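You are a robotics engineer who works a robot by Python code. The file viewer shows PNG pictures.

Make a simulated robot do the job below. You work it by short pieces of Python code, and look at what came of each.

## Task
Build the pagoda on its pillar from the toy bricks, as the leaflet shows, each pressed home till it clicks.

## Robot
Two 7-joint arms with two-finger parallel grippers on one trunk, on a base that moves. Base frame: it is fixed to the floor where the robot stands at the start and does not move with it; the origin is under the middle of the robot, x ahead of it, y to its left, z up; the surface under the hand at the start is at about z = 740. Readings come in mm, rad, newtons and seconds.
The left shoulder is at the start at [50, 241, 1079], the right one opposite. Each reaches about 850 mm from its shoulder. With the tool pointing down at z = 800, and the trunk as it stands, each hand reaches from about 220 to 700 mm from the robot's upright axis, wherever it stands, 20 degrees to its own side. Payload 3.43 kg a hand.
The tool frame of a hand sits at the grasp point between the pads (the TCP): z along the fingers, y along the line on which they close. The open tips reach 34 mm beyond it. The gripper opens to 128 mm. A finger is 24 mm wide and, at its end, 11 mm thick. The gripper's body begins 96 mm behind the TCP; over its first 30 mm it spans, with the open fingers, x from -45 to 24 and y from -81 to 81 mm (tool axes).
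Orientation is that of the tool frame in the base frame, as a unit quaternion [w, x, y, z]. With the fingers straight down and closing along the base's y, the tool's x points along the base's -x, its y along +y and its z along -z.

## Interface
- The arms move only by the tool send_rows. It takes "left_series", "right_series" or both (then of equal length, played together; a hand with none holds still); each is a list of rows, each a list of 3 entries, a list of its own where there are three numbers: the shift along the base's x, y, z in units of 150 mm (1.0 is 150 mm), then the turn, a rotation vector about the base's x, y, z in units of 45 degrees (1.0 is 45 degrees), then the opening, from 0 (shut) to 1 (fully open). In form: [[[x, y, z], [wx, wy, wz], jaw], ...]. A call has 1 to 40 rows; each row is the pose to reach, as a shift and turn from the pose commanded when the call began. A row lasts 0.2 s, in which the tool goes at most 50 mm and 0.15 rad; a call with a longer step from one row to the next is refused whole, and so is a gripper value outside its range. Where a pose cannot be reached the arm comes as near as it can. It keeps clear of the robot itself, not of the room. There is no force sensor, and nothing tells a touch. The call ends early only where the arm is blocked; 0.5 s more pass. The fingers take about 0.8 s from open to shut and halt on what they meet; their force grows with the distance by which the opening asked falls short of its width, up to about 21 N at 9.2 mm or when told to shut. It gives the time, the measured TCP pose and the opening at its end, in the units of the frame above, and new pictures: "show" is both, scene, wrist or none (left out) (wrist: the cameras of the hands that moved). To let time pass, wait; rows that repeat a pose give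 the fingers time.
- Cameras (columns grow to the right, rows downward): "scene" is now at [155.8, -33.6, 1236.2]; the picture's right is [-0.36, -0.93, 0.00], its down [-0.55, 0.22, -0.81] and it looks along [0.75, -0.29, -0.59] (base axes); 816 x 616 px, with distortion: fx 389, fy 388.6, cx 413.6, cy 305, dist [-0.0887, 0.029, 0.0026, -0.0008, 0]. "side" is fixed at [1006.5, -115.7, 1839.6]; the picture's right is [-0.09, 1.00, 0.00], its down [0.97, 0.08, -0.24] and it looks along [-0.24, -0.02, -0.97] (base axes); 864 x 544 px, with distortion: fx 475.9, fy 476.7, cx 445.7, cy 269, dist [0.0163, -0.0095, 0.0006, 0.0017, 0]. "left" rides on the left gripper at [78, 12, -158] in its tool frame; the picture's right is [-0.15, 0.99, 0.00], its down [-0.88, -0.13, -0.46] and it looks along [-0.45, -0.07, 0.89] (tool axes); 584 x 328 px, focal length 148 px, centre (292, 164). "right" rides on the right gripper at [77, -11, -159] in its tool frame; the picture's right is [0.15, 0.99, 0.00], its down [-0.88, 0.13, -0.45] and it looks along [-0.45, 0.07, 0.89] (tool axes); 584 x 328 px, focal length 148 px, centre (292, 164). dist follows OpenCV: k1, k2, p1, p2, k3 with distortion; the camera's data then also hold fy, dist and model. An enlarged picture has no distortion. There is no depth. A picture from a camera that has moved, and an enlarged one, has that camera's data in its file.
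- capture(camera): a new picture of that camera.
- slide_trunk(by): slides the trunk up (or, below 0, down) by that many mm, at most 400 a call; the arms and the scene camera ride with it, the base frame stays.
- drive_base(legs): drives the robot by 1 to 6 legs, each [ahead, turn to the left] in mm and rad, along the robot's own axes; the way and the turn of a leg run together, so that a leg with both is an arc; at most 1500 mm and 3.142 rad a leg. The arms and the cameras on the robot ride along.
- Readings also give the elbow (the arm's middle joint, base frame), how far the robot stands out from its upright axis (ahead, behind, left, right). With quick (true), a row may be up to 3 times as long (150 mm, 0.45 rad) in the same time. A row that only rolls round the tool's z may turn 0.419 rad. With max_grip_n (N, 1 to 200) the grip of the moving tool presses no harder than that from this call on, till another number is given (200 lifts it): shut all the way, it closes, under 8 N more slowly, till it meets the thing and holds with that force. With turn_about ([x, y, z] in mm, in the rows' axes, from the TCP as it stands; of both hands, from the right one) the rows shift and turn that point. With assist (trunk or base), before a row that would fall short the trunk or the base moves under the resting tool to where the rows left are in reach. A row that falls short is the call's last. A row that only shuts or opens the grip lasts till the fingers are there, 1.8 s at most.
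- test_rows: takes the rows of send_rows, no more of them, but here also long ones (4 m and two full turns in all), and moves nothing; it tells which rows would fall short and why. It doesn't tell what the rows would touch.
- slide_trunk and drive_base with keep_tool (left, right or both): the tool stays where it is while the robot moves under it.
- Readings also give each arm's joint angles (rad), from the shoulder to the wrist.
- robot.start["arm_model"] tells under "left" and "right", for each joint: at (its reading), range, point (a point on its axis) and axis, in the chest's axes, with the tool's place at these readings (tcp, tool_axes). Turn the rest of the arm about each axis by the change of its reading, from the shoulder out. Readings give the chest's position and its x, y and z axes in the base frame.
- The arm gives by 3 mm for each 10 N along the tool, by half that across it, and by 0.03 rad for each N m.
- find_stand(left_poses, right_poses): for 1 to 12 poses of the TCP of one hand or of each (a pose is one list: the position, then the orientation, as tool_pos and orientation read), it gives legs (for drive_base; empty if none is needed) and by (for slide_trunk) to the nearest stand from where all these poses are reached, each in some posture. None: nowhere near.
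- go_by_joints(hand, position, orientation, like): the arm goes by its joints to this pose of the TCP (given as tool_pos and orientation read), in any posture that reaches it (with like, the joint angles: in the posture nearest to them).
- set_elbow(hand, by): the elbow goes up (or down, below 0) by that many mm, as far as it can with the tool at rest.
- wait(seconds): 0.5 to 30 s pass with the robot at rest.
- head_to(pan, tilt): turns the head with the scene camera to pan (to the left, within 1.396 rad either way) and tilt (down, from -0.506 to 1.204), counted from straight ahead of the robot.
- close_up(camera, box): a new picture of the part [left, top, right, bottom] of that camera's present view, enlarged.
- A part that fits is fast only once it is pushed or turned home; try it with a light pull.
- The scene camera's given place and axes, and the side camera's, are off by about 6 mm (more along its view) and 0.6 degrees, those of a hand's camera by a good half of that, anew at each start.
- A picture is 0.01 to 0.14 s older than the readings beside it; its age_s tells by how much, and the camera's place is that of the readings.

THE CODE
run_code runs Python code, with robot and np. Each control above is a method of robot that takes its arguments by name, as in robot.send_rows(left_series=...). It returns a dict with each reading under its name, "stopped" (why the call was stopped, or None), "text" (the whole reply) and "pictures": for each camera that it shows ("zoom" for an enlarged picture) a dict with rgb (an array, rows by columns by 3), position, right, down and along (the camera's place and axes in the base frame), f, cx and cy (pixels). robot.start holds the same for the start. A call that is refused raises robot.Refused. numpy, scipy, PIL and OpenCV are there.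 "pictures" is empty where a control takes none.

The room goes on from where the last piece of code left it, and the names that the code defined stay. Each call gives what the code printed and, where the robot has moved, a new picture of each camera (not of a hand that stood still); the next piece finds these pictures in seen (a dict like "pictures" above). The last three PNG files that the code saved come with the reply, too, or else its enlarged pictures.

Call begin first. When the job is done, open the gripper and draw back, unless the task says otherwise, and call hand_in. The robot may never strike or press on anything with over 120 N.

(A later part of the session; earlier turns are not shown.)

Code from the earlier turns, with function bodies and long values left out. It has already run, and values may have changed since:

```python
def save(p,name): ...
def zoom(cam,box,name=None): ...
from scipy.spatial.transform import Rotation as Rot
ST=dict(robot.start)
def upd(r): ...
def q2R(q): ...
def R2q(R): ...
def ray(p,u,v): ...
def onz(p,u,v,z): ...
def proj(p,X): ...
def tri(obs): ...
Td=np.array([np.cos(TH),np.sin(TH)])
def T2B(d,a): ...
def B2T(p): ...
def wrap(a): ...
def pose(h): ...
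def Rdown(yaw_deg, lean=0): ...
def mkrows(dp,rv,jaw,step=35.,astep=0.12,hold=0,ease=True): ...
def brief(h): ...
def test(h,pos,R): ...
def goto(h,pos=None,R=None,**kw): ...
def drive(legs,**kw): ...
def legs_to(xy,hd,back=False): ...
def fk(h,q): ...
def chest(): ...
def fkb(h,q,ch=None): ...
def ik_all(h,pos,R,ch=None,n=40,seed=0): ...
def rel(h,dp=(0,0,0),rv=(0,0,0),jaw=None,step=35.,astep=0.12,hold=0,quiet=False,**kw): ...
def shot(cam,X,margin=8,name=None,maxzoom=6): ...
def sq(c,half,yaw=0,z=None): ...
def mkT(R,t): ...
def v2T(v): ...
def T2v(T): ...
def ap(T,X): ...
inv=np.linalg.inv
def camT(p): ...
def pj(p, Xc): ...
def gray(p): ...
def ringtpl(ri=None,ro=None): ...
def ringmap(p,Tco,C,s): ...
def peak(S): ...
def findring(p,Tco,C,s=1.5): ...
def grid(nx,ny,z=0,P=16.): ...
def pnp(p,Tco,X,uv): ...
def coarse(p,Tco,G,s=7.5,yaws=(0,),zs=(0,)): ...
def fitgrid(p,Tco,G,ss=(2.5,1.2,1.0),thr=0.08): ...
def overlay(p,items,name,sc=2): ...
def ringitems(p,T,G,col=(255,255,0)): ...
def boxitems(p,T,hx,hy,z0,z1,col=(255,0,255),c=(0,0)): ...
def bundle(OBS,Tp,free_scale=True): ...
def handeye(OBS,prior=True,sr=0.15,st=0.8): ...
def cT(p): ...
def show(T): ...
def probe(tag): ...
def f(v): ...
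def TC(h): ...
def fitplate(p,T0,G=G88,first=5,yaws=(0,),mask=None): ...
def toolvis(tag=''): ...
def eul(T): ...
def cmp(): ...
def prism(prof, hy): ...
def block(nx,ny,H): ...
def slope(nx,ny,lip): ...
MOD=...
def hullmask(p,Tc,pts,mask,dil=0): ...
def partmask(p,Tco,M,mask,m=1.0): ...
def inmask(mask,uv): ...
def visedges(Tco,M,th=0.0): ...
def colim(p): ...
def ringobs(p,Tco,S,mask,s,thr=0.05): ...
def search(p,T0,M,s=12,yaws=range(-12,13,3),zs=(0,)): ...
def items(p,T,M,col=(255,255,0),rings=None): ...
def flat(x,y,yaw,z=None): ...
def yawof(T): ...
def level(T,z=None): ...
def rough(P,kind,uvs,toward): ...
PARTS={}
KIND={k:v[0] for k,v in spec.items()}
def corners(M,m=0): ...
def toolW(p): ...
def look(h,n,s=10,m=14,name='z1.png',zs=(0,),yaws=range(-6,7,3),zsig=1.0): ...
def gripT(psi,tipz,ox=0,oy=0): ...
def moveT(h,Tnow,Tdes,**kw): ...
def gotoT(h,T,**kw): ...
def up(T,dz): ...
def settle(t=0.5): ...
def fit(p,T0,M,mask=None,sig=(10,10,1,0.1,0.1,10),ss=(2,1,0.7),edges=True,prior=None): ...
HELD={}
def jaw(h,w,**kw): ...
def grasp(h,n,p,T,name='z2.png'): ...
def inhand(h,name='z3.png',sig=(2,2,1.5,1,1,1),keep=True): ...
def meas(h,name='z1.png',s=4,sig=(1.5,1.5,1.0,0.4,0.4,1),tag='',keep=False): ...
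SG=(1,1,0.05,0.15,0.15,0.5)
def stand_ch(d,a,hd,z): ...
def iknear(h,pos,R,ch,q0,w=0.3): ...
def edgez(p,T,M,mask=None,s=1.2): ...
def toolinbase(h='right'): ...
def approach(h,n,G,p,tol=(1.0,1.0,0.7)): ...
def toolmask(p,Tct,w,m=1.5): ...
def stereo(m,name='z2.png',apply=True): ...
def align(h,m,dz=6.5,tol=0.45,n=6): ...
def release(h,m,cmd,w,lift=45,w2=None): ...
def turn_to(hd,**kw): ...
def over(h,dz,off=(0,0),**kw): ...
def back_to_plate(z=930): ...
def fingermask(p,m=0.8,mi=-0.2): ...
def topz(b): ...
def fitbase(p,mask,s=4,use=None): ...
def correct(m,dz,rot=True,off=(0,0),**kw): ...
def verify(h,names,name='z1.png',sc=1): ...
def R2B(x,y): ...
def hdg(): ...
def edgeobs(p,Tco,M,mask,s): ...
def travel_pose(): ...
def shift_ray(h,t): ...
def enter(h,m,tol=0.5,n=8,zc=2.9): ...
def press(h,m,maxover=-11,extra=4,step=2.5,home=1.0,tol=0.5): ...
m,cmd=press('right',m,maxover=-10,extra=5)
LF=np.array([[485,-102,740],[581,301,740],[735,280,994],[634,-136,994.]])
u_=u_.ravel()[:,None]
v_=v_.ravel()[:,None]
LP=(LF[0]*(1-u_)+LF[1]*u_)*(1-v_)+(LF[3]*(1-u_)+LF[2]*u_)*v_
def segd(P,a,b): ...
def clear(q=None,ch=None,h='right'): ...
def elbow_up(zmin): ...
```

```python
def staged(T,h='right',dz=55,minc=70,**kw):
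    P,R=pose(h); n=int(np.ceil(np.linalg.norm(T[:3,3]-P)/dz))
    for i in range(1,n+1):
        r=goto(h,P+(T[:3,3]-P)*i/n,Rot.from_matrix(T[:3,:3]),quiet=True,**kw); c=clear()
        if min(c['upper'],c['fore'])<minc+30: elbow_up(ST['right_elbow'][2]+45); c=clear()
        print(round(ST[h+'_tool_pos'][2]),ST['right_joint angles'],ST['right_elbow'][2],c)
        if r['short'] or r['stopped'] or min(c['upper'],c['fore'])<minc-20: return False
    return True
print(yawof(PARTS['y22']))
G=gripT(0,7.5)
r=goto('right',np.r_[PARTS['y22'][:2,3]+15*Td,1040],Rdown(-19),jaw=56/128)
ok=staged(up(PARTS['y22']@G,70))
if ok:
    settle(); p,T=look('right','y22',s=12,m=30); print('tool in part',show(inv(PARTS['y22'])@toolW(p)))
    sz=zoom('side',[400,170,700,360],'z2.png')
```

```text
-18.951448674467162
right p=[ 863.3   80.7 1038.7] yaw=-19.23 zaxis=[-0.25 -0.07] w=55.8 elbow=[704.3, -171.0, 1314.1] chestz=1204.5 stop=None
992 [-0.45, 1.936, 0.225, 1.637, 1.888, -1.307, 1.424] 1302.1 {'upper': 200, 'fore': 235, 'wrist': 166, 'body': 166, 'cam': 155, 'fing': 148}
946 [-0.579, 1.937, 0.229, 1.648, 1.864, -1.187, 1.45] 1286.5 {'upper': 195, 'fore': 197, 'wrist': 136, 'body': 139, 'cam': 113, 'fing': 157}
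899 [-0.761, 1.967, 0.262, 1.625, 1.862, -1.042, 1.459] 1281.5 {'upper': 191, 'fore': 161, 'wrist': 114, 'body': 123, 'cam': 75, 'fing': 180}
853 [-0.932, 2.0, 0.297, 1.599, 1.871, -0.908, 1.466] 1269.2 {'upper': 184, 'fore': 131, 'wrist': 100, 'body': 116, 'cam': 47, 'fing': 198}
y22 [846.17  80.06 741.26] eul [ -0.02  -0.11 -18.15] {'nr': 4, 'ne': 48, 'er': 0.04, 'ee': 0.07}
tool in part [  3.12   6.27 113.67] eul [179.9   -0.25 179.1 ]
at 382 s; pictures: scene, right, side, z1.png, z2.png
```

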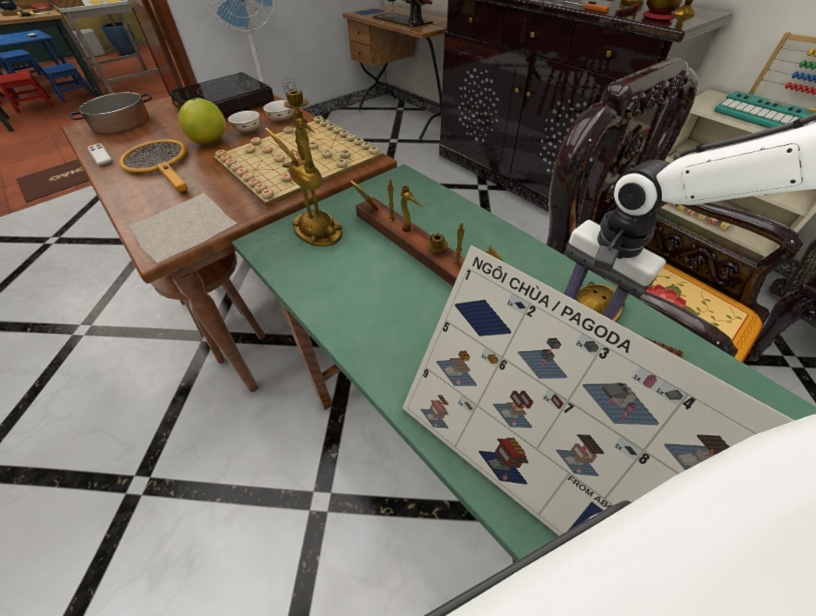

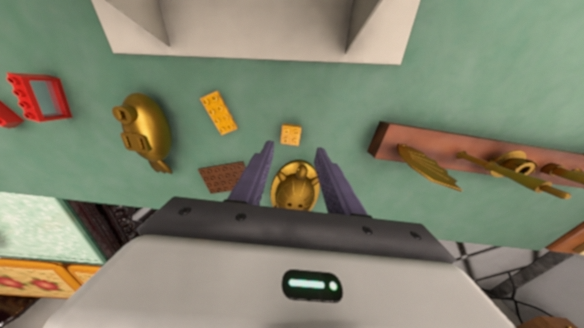

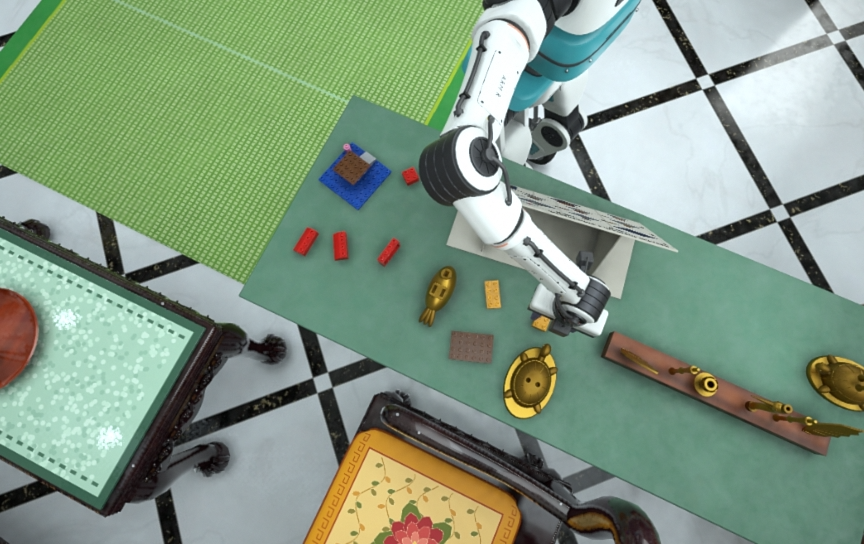

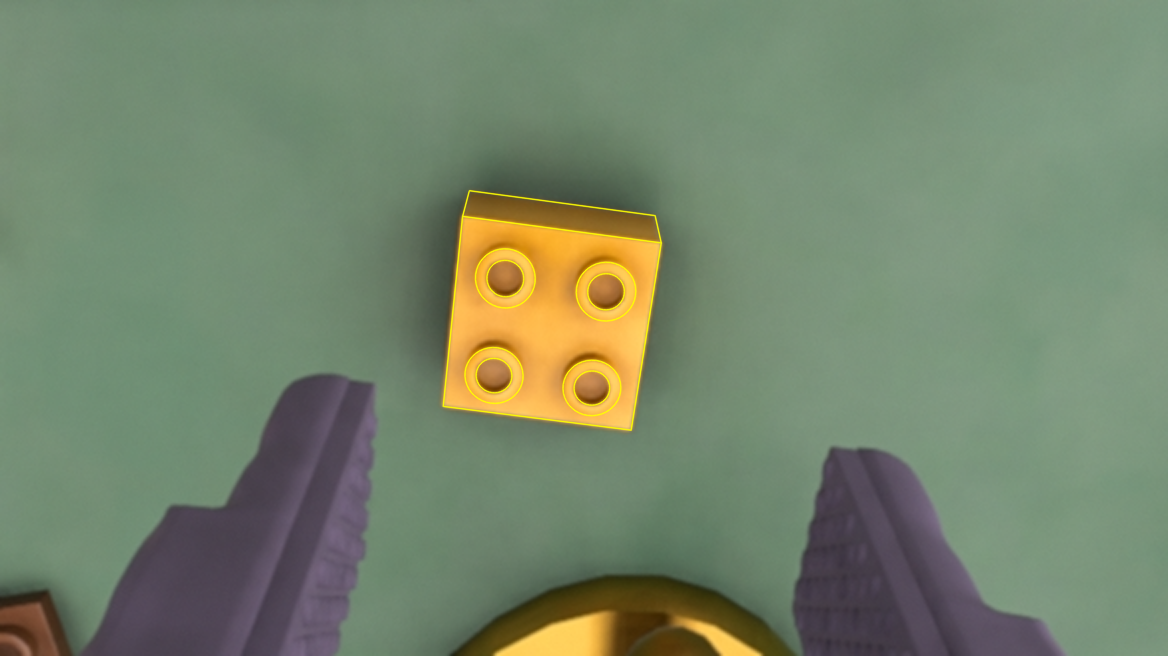

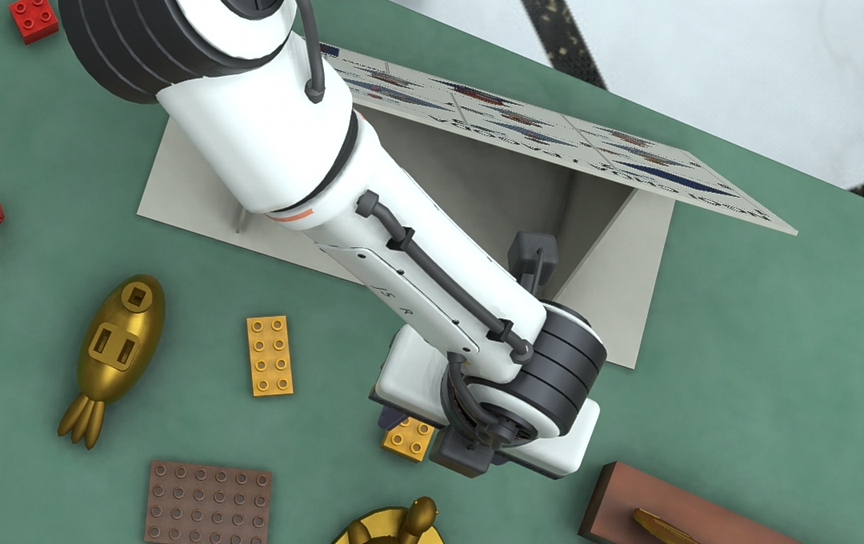

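```python
r=upd(robot.set_elbow(hand='right',by=-55.)); print(ST['right_joint angles'],ST['right_elbow'],clear())
settle(); p,T=look('right','y22',s=4)
p,T=approach('right','y22',G,p); print(ST['right_joint angles'],clear())
grasp('right','y22',p,T)
rel('right',[0,0,30],step=15); settle()
q,T1=inhand('right',sig=(1,1,0.5,0.2,0.2,0.5))
```

```text
[-1.098, 1.876, 0.59, 1.597, 1.717, -1.044, 1.504] [734.3, -147.1, 1235.9] {'upper': 168, 'fore': 131, 'wrist': 99, 'body': 115, 'cam': 46, 'fing': 196}
y22 [846.2   80.09 741.16] eul [ -0.01  -0.11 -18.18] {'nr': 4, 'ne': 48, 'er': 0.06, 'ee': 0.05}
y22 [843.64  82.38 739.95] eul [ -0.02  -0.11 -18.18] {'nr': 4, 'ne': 46, 'er': 0.08, 'ee': 0.03}
  grip err (tool axes) [ -0.75  -0.63 -12.33] eul [ 0.2  -0.13  0.21]
y22 [845.65  80.29 740.63] eul [ -0.01  -0.11 -18.25] {'nr': 4, 'ne': 45, 'er': 0.07, 'ee': 0.04}
  grip err (tool axes) [-0.04  0.26  0.04] eul [-0.17  0.29 -0.31]
[-1.18, 2.168, 0.211, 1.501, 2.075, -0.606, 1.363] {'upper': 181, 'fore': 101, 'wrist': 95, 'body': 135, 'cam': 51, 'fing': 232}
width 30.8 None
in tool [ 0.19  0.22 41.31] eul [179.82   0.52 179.98] {'nr': 4, 'ne': 33, 'er': 0.13, 'ee': 0.07} w 30.8
right p=[846.   83.1 813.1] yaw=-18.06 zaxis=[-0.08  0.24] w=30.8 elbow=[739.4, -80.0, 1278.3] chestz=1208.2 stop=None
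in tool [ 0.19  0.19 41.18] eul [179.79   0.73 179.94] {'nr': 4, 'ne': 33, 'er': 0.11, 'ee': 0.02} w 30.8
at 390 s; pictures: scene, right, side, z1.png, z2.png, z3.png
```

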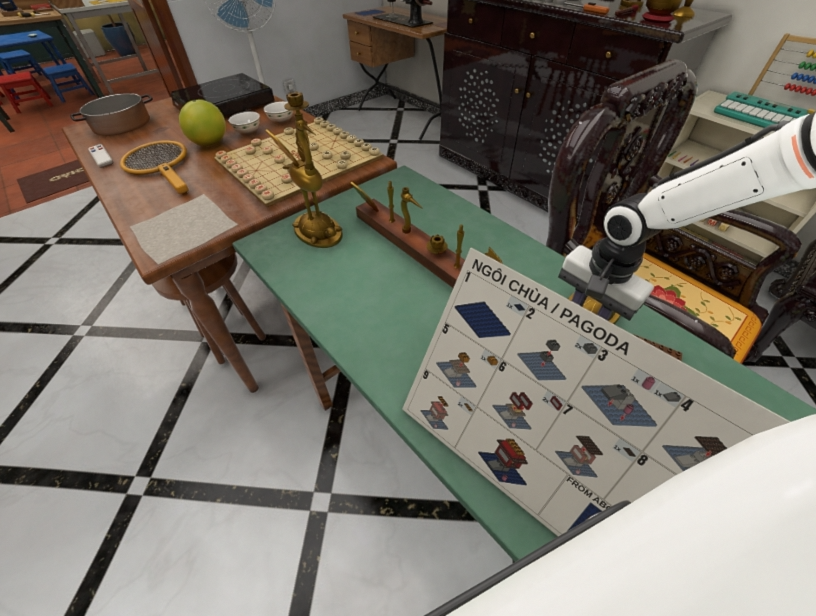

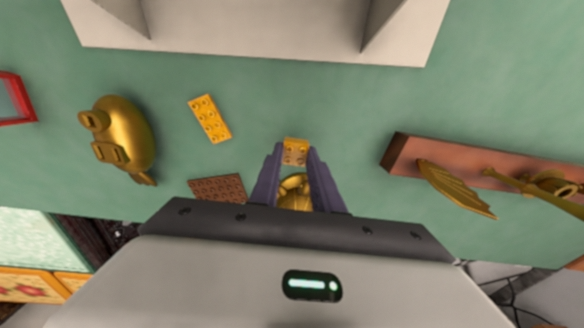

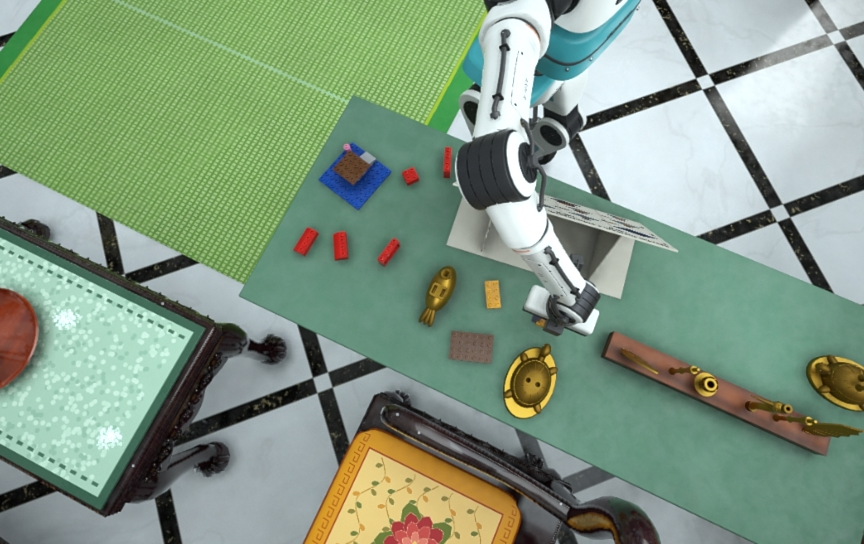

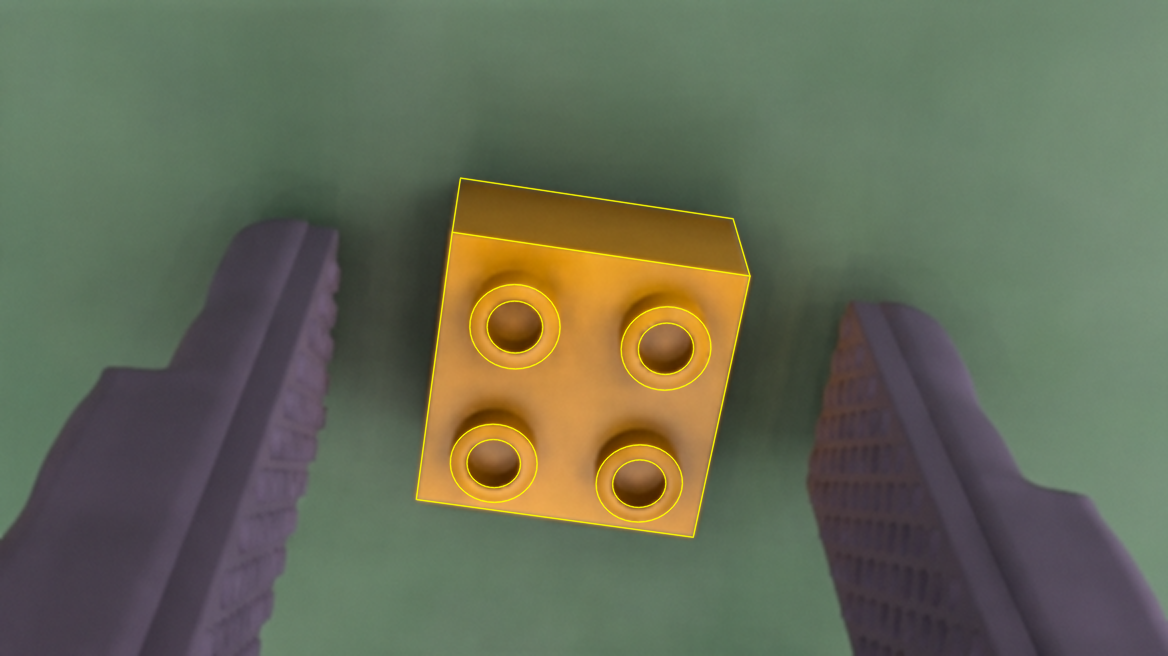

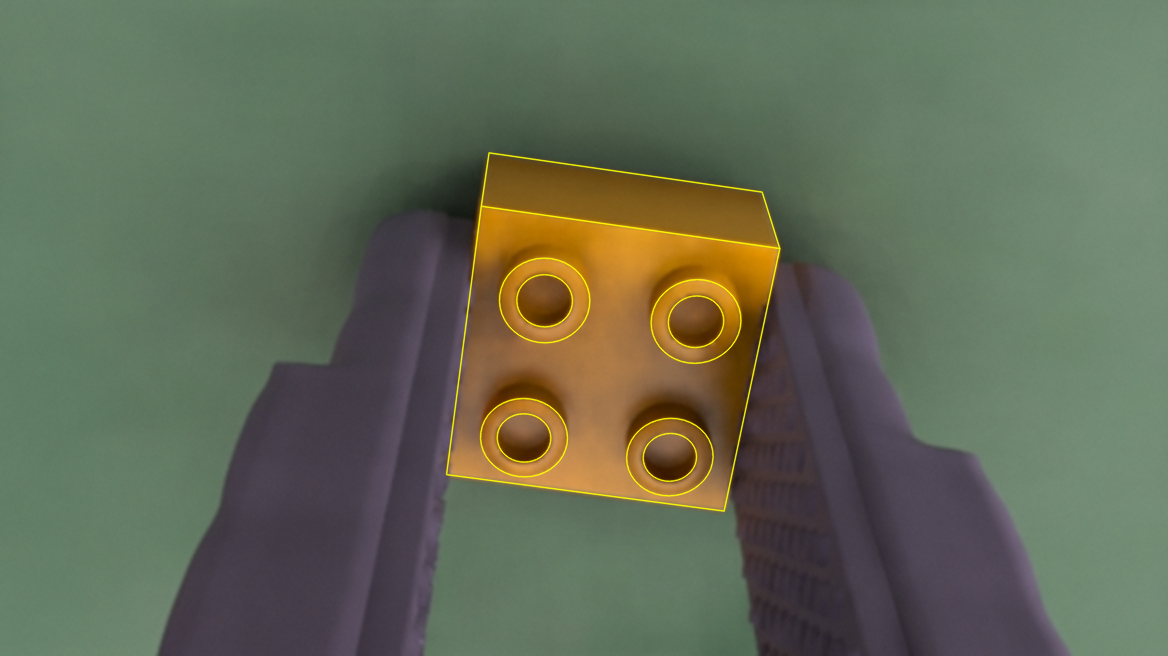

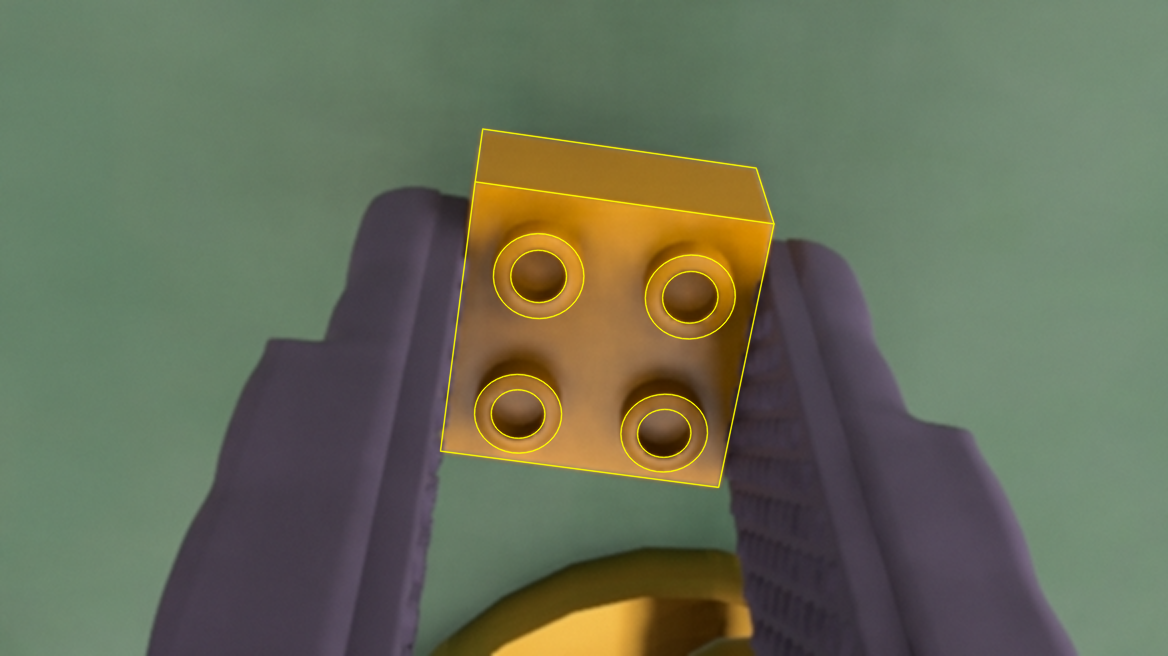

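```python
def set_tilt(h,rx,ry):
    Tt=TC(h)@HELD[h]['T']; e=eul(Tt); M=MOD[KIND[HELD[h]['n']]]; c=np.array([0,0,M['H']])
    Rn=Rot.from_euler('xyz',[rx,ry,e[2]],degrees=True).as_matrix(); HELD[h]['T']=inv(TC(h))@mkT(Rn,ap(Tt,c)-Rn@c)
set_tilt('right',179.82,0.3)
P,R=pose('right'); ok=staged(mkT(R,np.r_[P[:2]+25*Td,1082]),dz=90)
travel_pose(); print(ST['right_joint angles'])
r=turn_to(-12)
def good_branch():
    for i in range(4):
        if ST['right_joint angles'][0]>1.3: break
        r=upd(robot.set_elbow(hand='right',by=float(min(-25,1200-ST['right_elbow'][2])))); print(ST['right_joint angles'],ST['right_elbow'])
rel('right',[0,0,-60],quiet=True); good_branch()
```

```text
882 [-0.752, 2.128, 0.038, 1.623, 2.073, -0.824, 1.347] 1314.5 {'upper': 207, 'fore': 150, 'wrist': 108, 'body': 121, 'cam': 64, 'fing': 188}
947 [-0.517, 2.157, -0.045, 1.665, 2.117, -0.963, 1.339] 1346.7 {'upper': 218, 'fore': 195, 'wrist': 133, 'body': 137, 'cam': 112, 'fing': 155}
1014 [-0.356, 2.169, -0.051, 1.613, 2.171, -1.148, 1.271] 1361.1 {'upper': 224, 'fore': 255, 'wrist': 184, 'body': 183, 'cam': 176, 'fing': 150}
1082 [-0.251, 2.229, -0.037, 1.541, 2.246, -1.307, 1.215] 1382.8 {'upper': 229, 'fore': 314, 'wrist': 237, 'body': 232, 'cam': 240, 'fing': 164}
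right p=[ 867.3  -10.9 1080.4] yaw=5.16 zaxis=[-0.12  0.11] w=30.8 elbow=[653.1, -220.3, 1353.7] chestz=1204.9 stop=None
[0.173, 2.087, -0.344, 1.63, 2.079, -1.412, 0.744]
base [208.6, 42.4, -0.555] table coords [-239.47  404.84] hd rel -12.4 None 400.6
[1.395, 1.667, -1.23, 1.684, 1.606, -1.726, 0.885] [-43.8, -450.5, 1206.4]
at 405 s; pictures: scene, right, left, side
```

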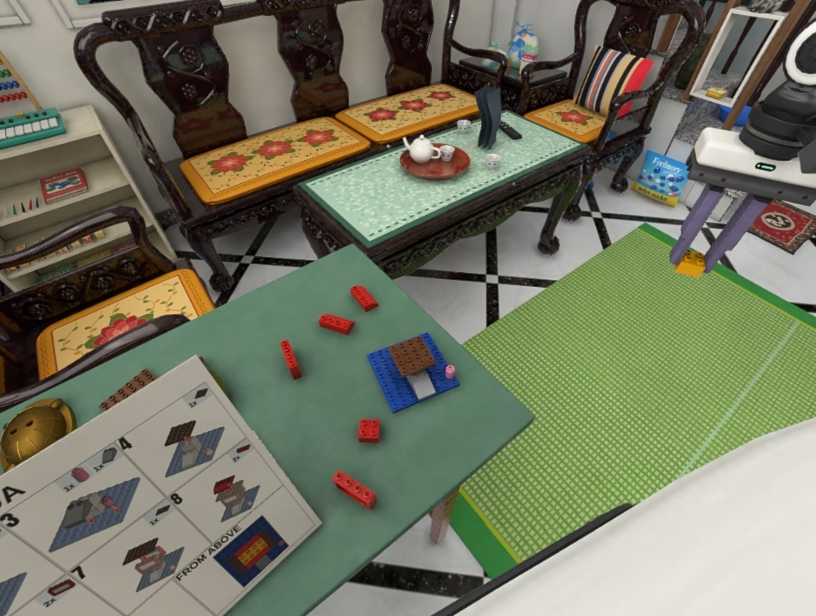

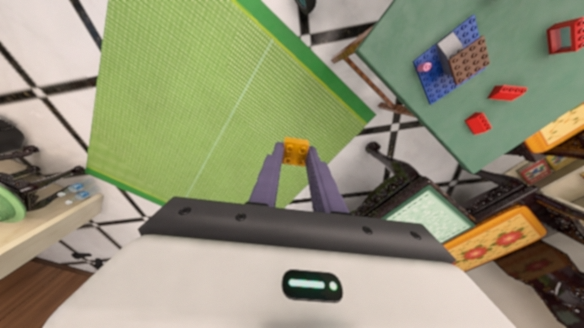

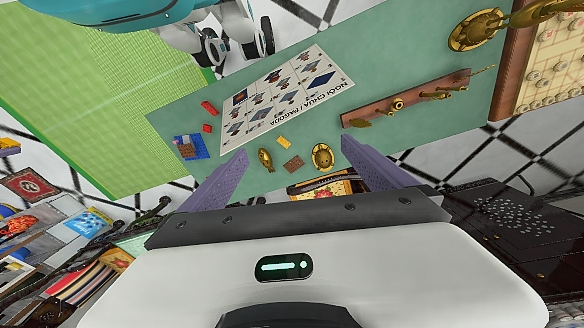

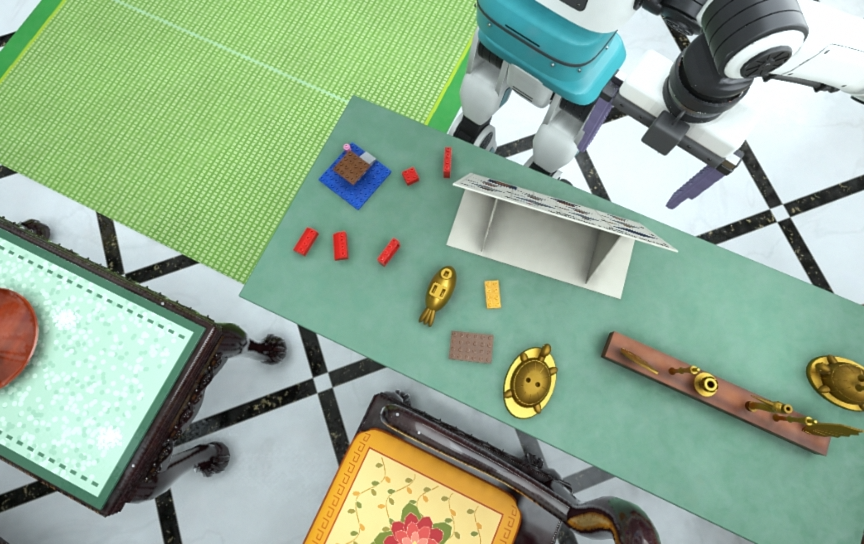

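```python
SG=(1,1,0.02,0.08,0.08,0.5)
goto('right',np.r_[T2B(170,60),980],Rdown(-32.6)); elbow_up(1250)
over('right',60); over('right',22,hold=2); settle(); print(ST['right_joint angles'])
m=meas('right',sig=SG,s=7); m=stereo(m,name=None)
m=align('right',m,9,tol=0.8); m=stereo(m); m=align('right',m)
```

```text
right p=[ 478.9 -418.7  981.3] yaw=-32.63 zaxis=[ 0.11 -0.03] w=30.8 elbow=[192.0, -492.9, 1169.6] chestz=1195.1 stop=None
elbow [186.9, -490.7, 1247.3] [1.845, 0.859, -1.864, 1.754, 1.73, -1.454, 0.876] None
right p=[ 525.7 -388.8  893.4] yaw=-32.30 zaxis=[0.1  0.33] w=30.8 elbow=[246.0, -474.4, 1213.1] chestz=1198.3 stop=None
right p=[ 527.6 -388.2  853.7] yaw=-32.41 zaxis=[-0.44  0.13] w=30.8 elbow=[254.7, -471.7, 1192.7] chestz=1198.3 stop=None
[1.569, 0.637, -1.916, 1.56, 1.578, -1.23, 0.932]
 ERR [-0.05  0.42 20.83] deg [-0.39  0.12  0.19] | slip [ 0.04 -0.03  0.  ] | base [ 526.19 -387.45  740.88] -32.35 tcpz 854.0 w 30.8 {'nr': 4, 'ne': 32, 'er': 0.07, 'ee': 0.09} {'nr': 23, 'ne': 174, 'er': 0.09, 'ee': 0.11}
stereo: along ray -0.94 miss 0.23 angle 21.0 ERR [-0.42  0.35 21.69] {'nr': 2, 'ne': 33, 'er': 0.08, 'ee': 0.13} {'nr': 32, 'ne': 258, 'er': 0.04, 'ee': 0.06}
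 ERR [ 0.78 -0.21  8.99] deg [-0.39  0.04 -0.09] | slip [-0.02 -0.04  0.  ] | base [ 525.16 -388.54  741.2 ] -32.38 tcpz 841.0 w 30.8 {'nr': 3, 'ne': 31, 'er': 0.08, 'ee': 0.13} {'nr': 23, 'ne': 172, 'er': 0.11, 'ee': 0.11}
stereo: along ray 0.08 miss 0.12 angle 21.0 ERR [ 0.81 -0.2   8.91] {'nr': 1, 'ne': 33, 'er': 0.1, 'ee': 0.14} {'nr': 30, 'ne': 253, 'er': 0.04, 'ee': 0.06}
 ERR [-0.07  0.24  5.91] deg [-0.39 -0.01 -0.01] | slip [-0.02  0.02  0.  ] | base [ 525.33 -388.37  741.16] -32.37 tcpz 837.7 w 30.8 {'nr': 3, 'ne': 33, 'er': 0.04, 'ee': 0.09} {'nr': 23, 'ne': 176, 'er': 0.09, 'ee': 0.11}
at 414 s; pictures: scene, right, side, z1.png, z2.png
```

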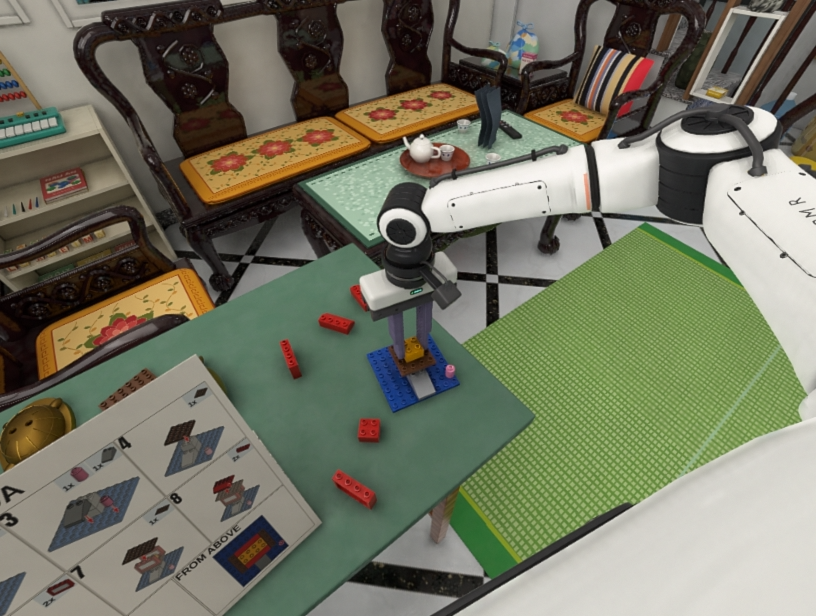

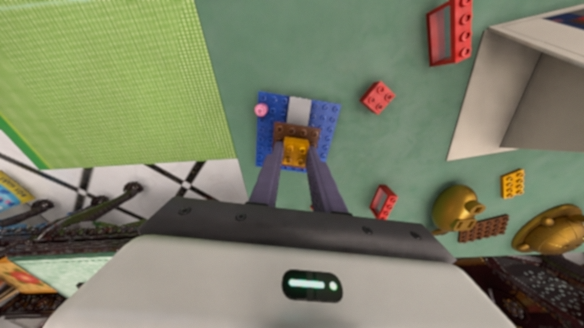

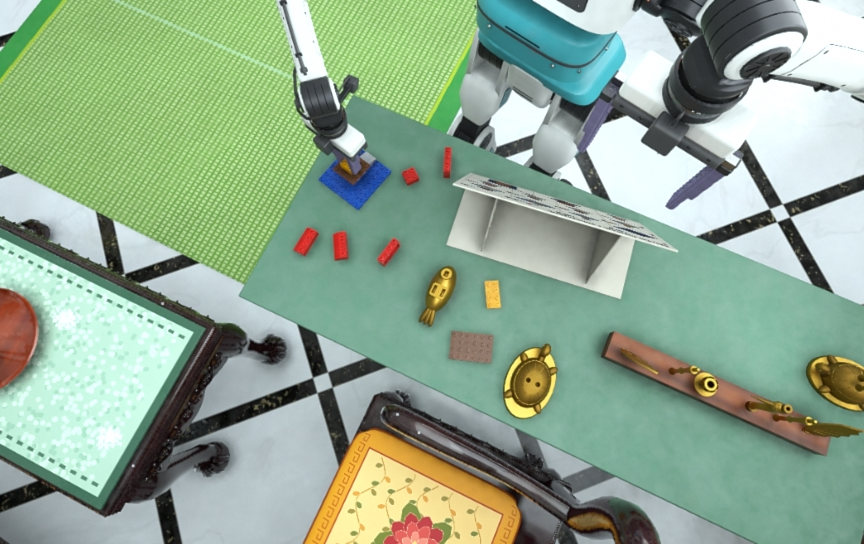

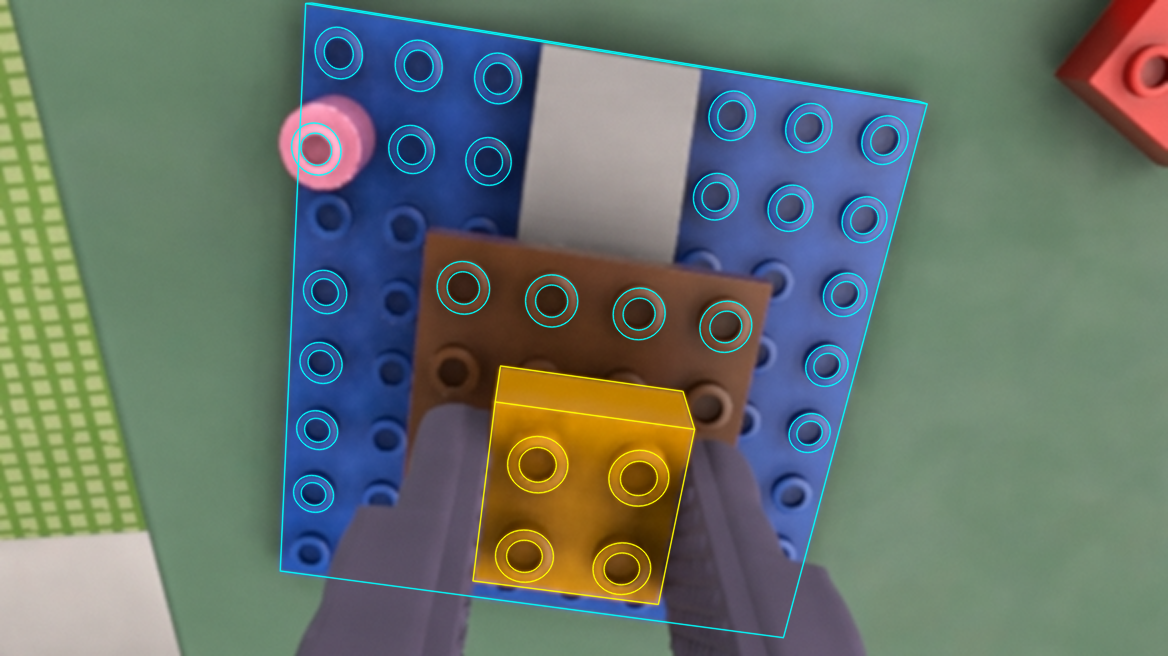

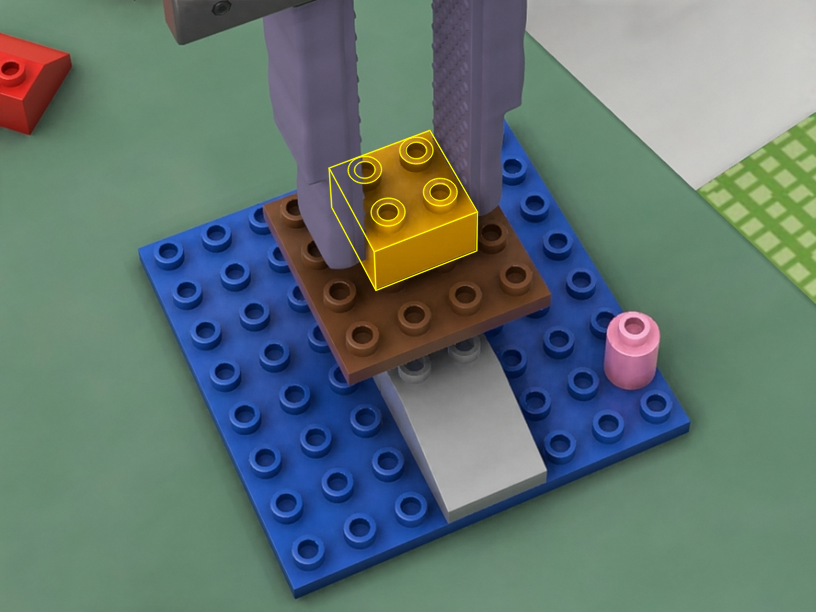

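```python
m,cmd=press('right',m,maxover=-10,extra=5)
print(cmd)
if cmd is not None and m['E'][2,3]<1.0:
    release('right',m,cmd,48,lift=50)
    goto('right',np.r_[T2B(230,150),960],quiet=True); settle()
    _=verify('scene',['br44','y22'],'z1.png')
    a=shot('right',ap(PARTS['win1'],corners(MOD['win'])),margin=3); b=shot('scene',ap(PARTS['win1'],corners(MOD['win'])),margin=3)
    save(a,'z2.png'); save(b,'z3.png')
```

```text
entry ERR [-0.34 -0.15  3.68] deg [-0.42 -0.06 -0.04] | slip [-0.    0.02  0.  ] | base [ 526.   -388.71  741.59] -32.25 tcpz 836.1 w 30.8 {'nr': 4, 'ne': 33, 'er': 0.05, 'ee': 0.11} {'nr': 23, 'ne': 185, 'er': 0.08, 'ee': 0.12}
cmd 0.4 ERR [-0.3  -0.13  3.42] deg [-0.42 -0.1  -0.13] | slip [-0.02  0.01  0.  ] | base [ 526.08 -388.62  741.5 ] -32.26 tcpz 835.8 w 30.8 {'nr': 3, 'ne': 33, 'er': 0.06, 'ee': 0.1} {'nr': 23, 'ne': 181, 'er': 0.07, 'ee': 0.11}
cmd -2.1 ERR [-0.24 -0.13  2.78] deg [-0.49 -0.02 -0.08] | slip [-0.01 -0.    0.  ] | base [ 525.76 -386.97  740.36] -32.34 tcpz 836.0 w 30.8 {'nr': 4, 'ne': 32, 'er': 0.07, 'ee': 0.11} {'nr': 23, 'ne': 181, 'er': 0.1, 'ee': 0.11}
cmd -4.6 ERR [-0.24 -0.09  0.49] deg [-0.47 -0.12 -0.08] | slip [-0.06  0.04  0.  ] | base [ 525.18 -388.01  741.93] -32.34 tcpz 833.4 w 30.8 {'nr': 3, 'ne': 32, 'er': 0.08, 'ee': 0.1} {'nr': 23, 'ne': 179, 'er': 0.09, 'ee': 0.12}
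cmd -9.6 ERR [-0.13 -0.18  0.22] deg [-0.37 -0.24 -0.16] | slip [-0.07 -0.04  0.  ] | base [ 525.24 -387.34  741.15] -32.25 tcpz 833.1 w 30.8 {'nr': 3, 'ne': 33, 'er': 0.09, 'ee': 0.1} {'nr': 23, 'ne': 182, 'er': 0.07, 'ee': 0.11}
-9.6
width 47.7 None
base [ 525.18 -386.14  740.91] eul [  0.01  -0.01 -32.27] {'nr': 28, 'ne': 126, 'er': 0.02, 'ee': 0.03}
   br44 height over seat -0.05 {'nr': 5, 'ne': 83, 'er': 0.04, 'ee': 0.06} studs [-0.2, -0.1, -0.0, 0.0, 0.0]
   y22 height over seat 0.08 {'nr': 4, 'ne': 55, 'er': 0.04, 'ee': 0.04} studs [-0.0, 0.0, 0.1, 0.1]
at 425 s; pictures: scene, right, side, z1.png, z2.png, z3.png
```

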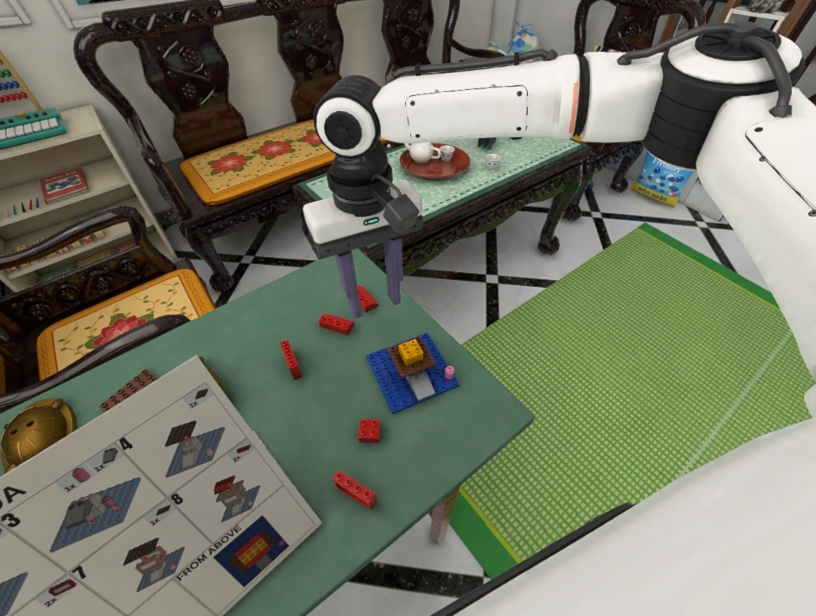

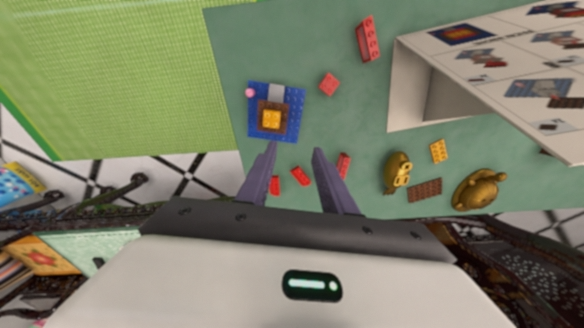

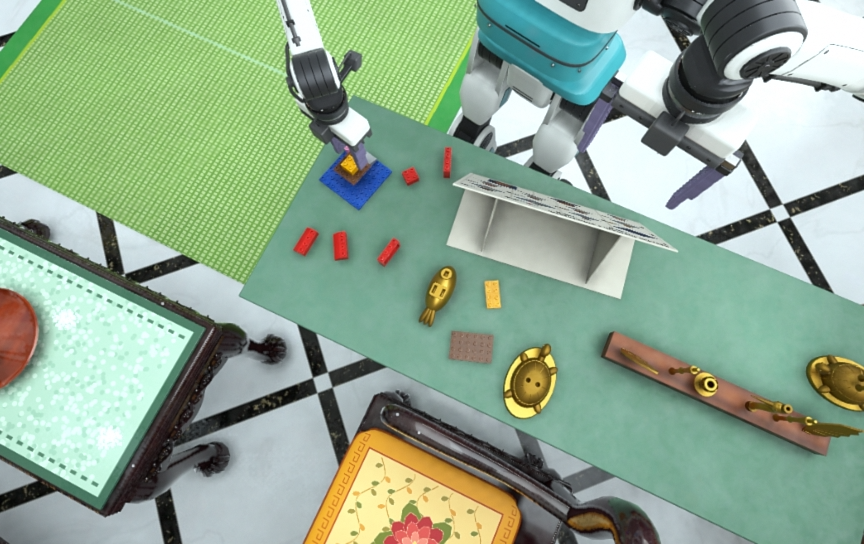

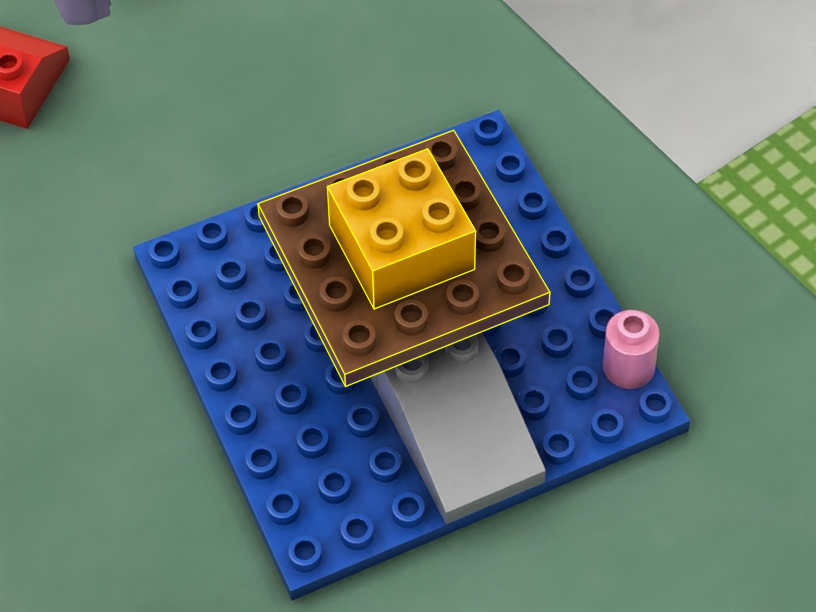

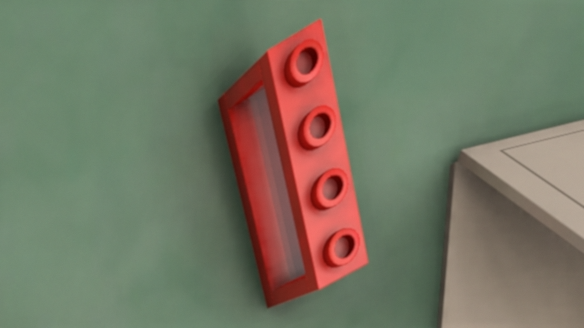

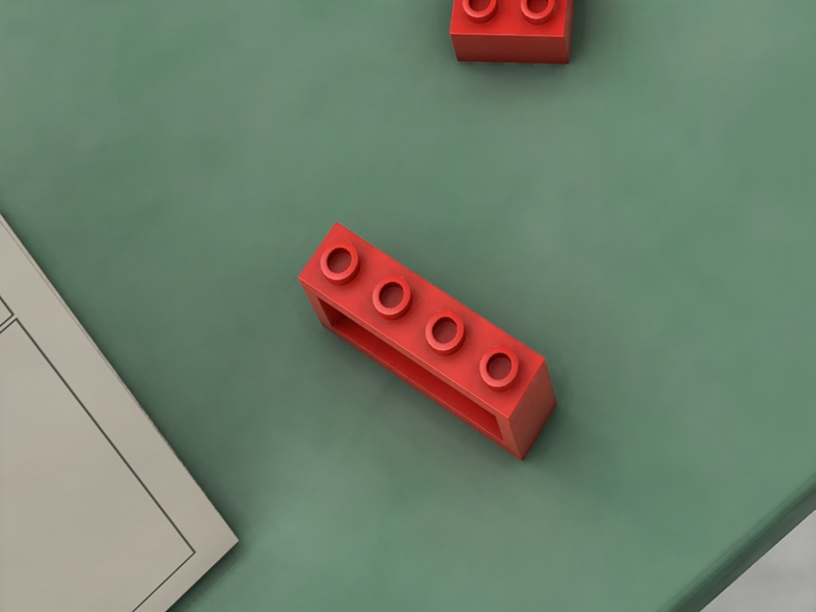

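```python
r=upd(robot.head_to(pan=0.6,tilt=0.8)); sc_=r['pictures']['scene']; save(sc_,'z1.png')
def LFpt(u,v): return (LF[1]*(1-u)+LF[0]*u)*(1-v)+(LF[2]*(1-u)+LF[3]*u)*v
a=shot('scene',[LFpt(u,v) for u in(0.27,0.5) for v in(0.33,0.62)],margin=0,name='z2.png')
b=shot('scene',[LFpt(u,v) for u in(0.32,0.55) for v in(0.03,0.33)],margin=0,name='z3.png')
```

```text
at 427 s; pictures: scene, side, z1.png, z2.png, z3.png
```

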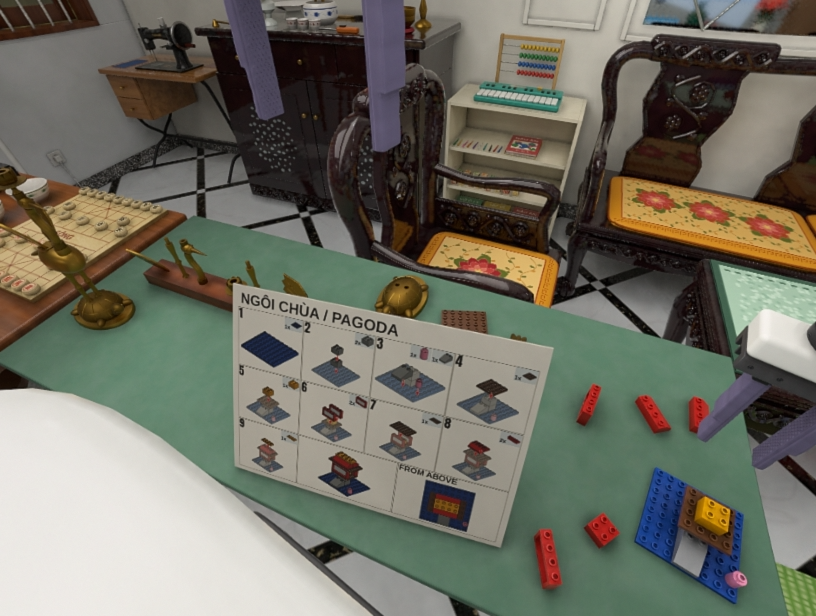

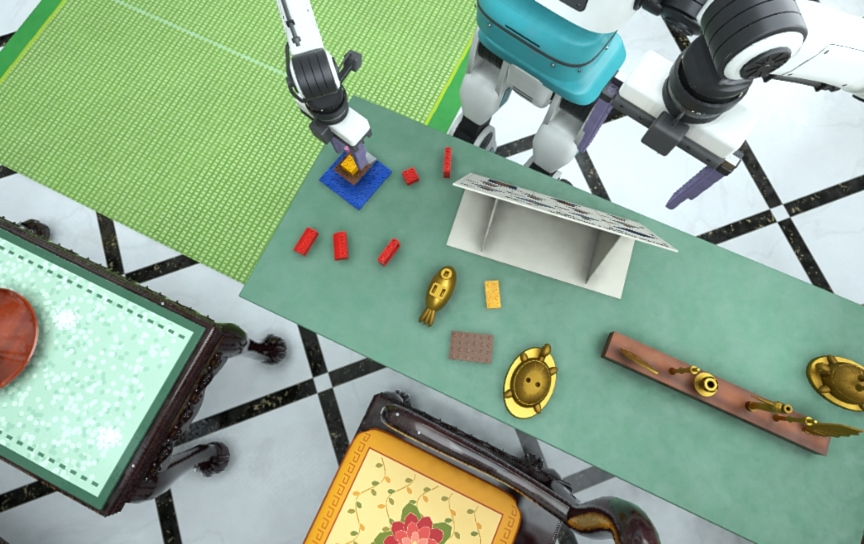

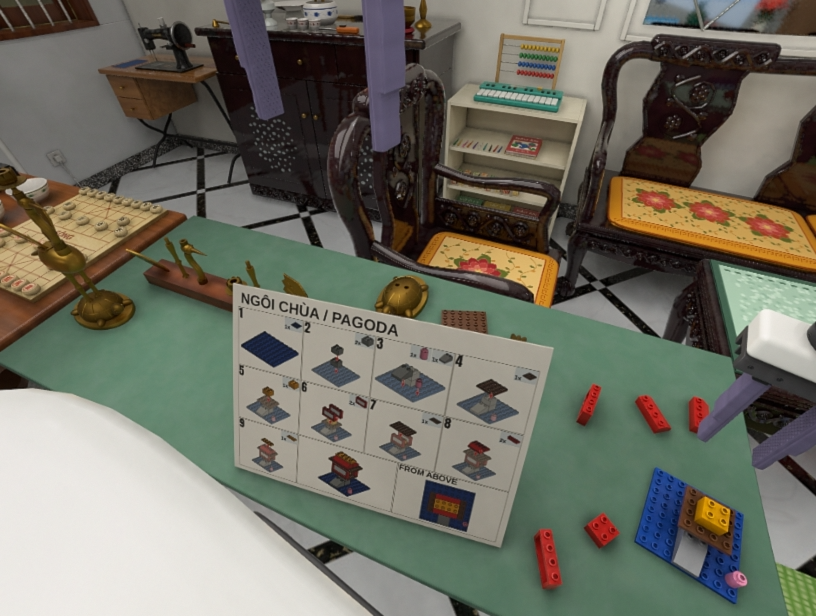

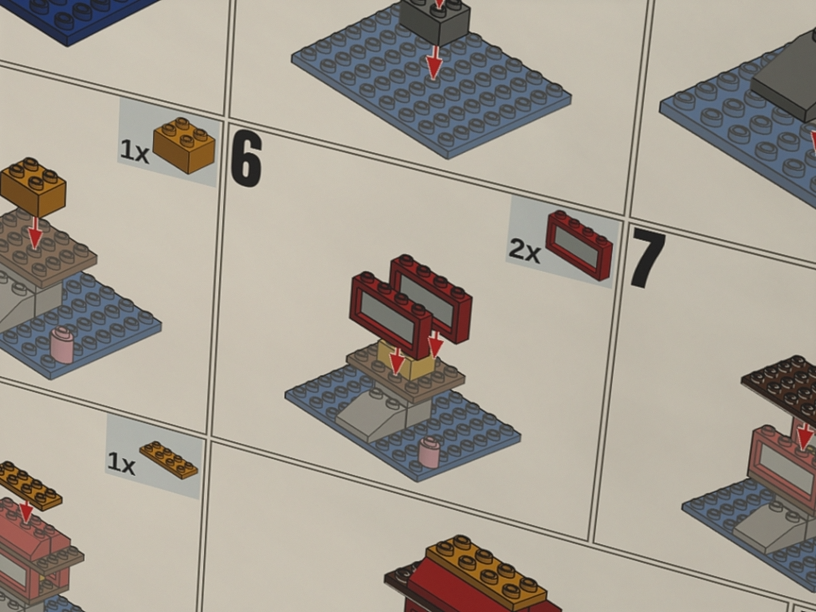

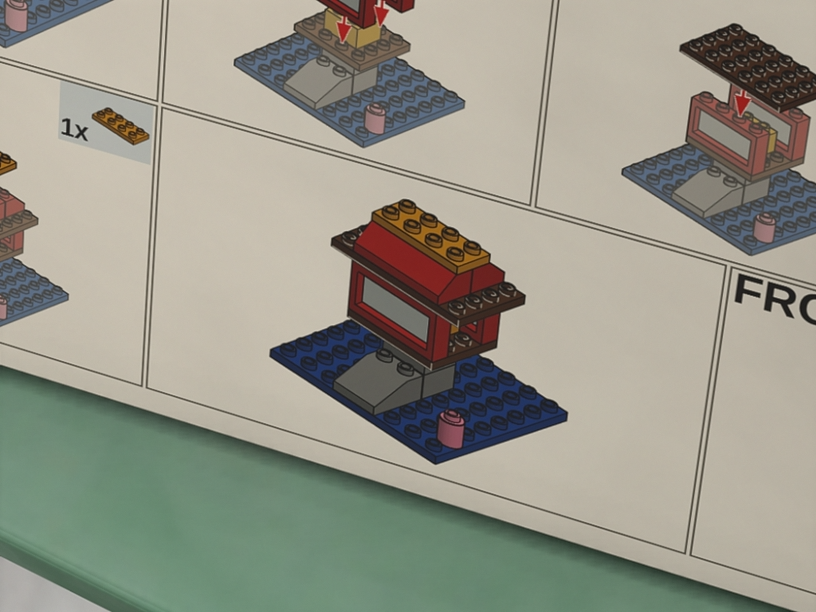

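```python
r=upd(robot.slide_trunk(by=1160-ST['chest position'][2]))
r=turn_to(10,keep_tool='right'); upd(robot.head_to(pan=-0.6,tilt=0.85))
print(brief('right'),ST['right_joint angles'])
G=gripT(0,9)
r=goto('right',np.r_[T2B(300,170),950],Rdown(60),jaw=88/128,quiet=True)
r=gotoT('right',up(PARTS['win2']@G,120)); print(clear())
r=gotoT('right',up(PARTS['win2']@G,55),hold=2); settle(); print(clear(),ST['right_joint angles'])
p,T=look('right','win2',s=7,m=12); print('tool in part',show(inv(PARTS['win2'])@toolW(p)))
```

```text
base [212.3, 42.8, -0.169] table coords [-236.11  406.45] hd rel 9.7 None 432.5
right p=[ 564.9 -355.5  920.1] yaw=-32.52 zaxis=[-0.27  0.32] w=47.7 elbow=[305.2, -502.5, 1184.4] chestz=1158.4 stop=None [1.822, 1.182, -1.88, 1.941, 1.641, -1.47, 1.143]
right p=[ 720.2 -280.7  903.1] yaw=59.65 zaxis=[0.14 0.21] w=87.7 elbow=[447.5, -411.6, 1174.3] chestz=1158.3 stop=None
{'upper': 310, 'fore': 168, 'wrist': 119, 'body': 63, 'cam': 197, 'fing': 132}
right p=[ 720.3 -277.5  840.5] yaw=60.10 zaxis=[-0.14 -0.21] w=87.7 elbow=[461.0, -407.8, 1153.5] chestz=1152.1 stop=None
{'upper': 290, 'fore': 128, 'wrist': 104, 'body': 58, 'cam': 173, 'fing': 154} [1.59, 0.595, -1.861, 1.299, 1.663, -1.314, -0.527]
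win2 [ 715.82 -279.67  739.47] eul [-0.01 -0.06 60.45] {'nr': 4, 'ne': 86, 'er': 0.1, 'ee': 0.06}
tool in part [  0.79  -2.39 100.25] eul [179.78  -0.38 179.81]
at 441 s; pictures: scene, right, left, side, z1.png
```

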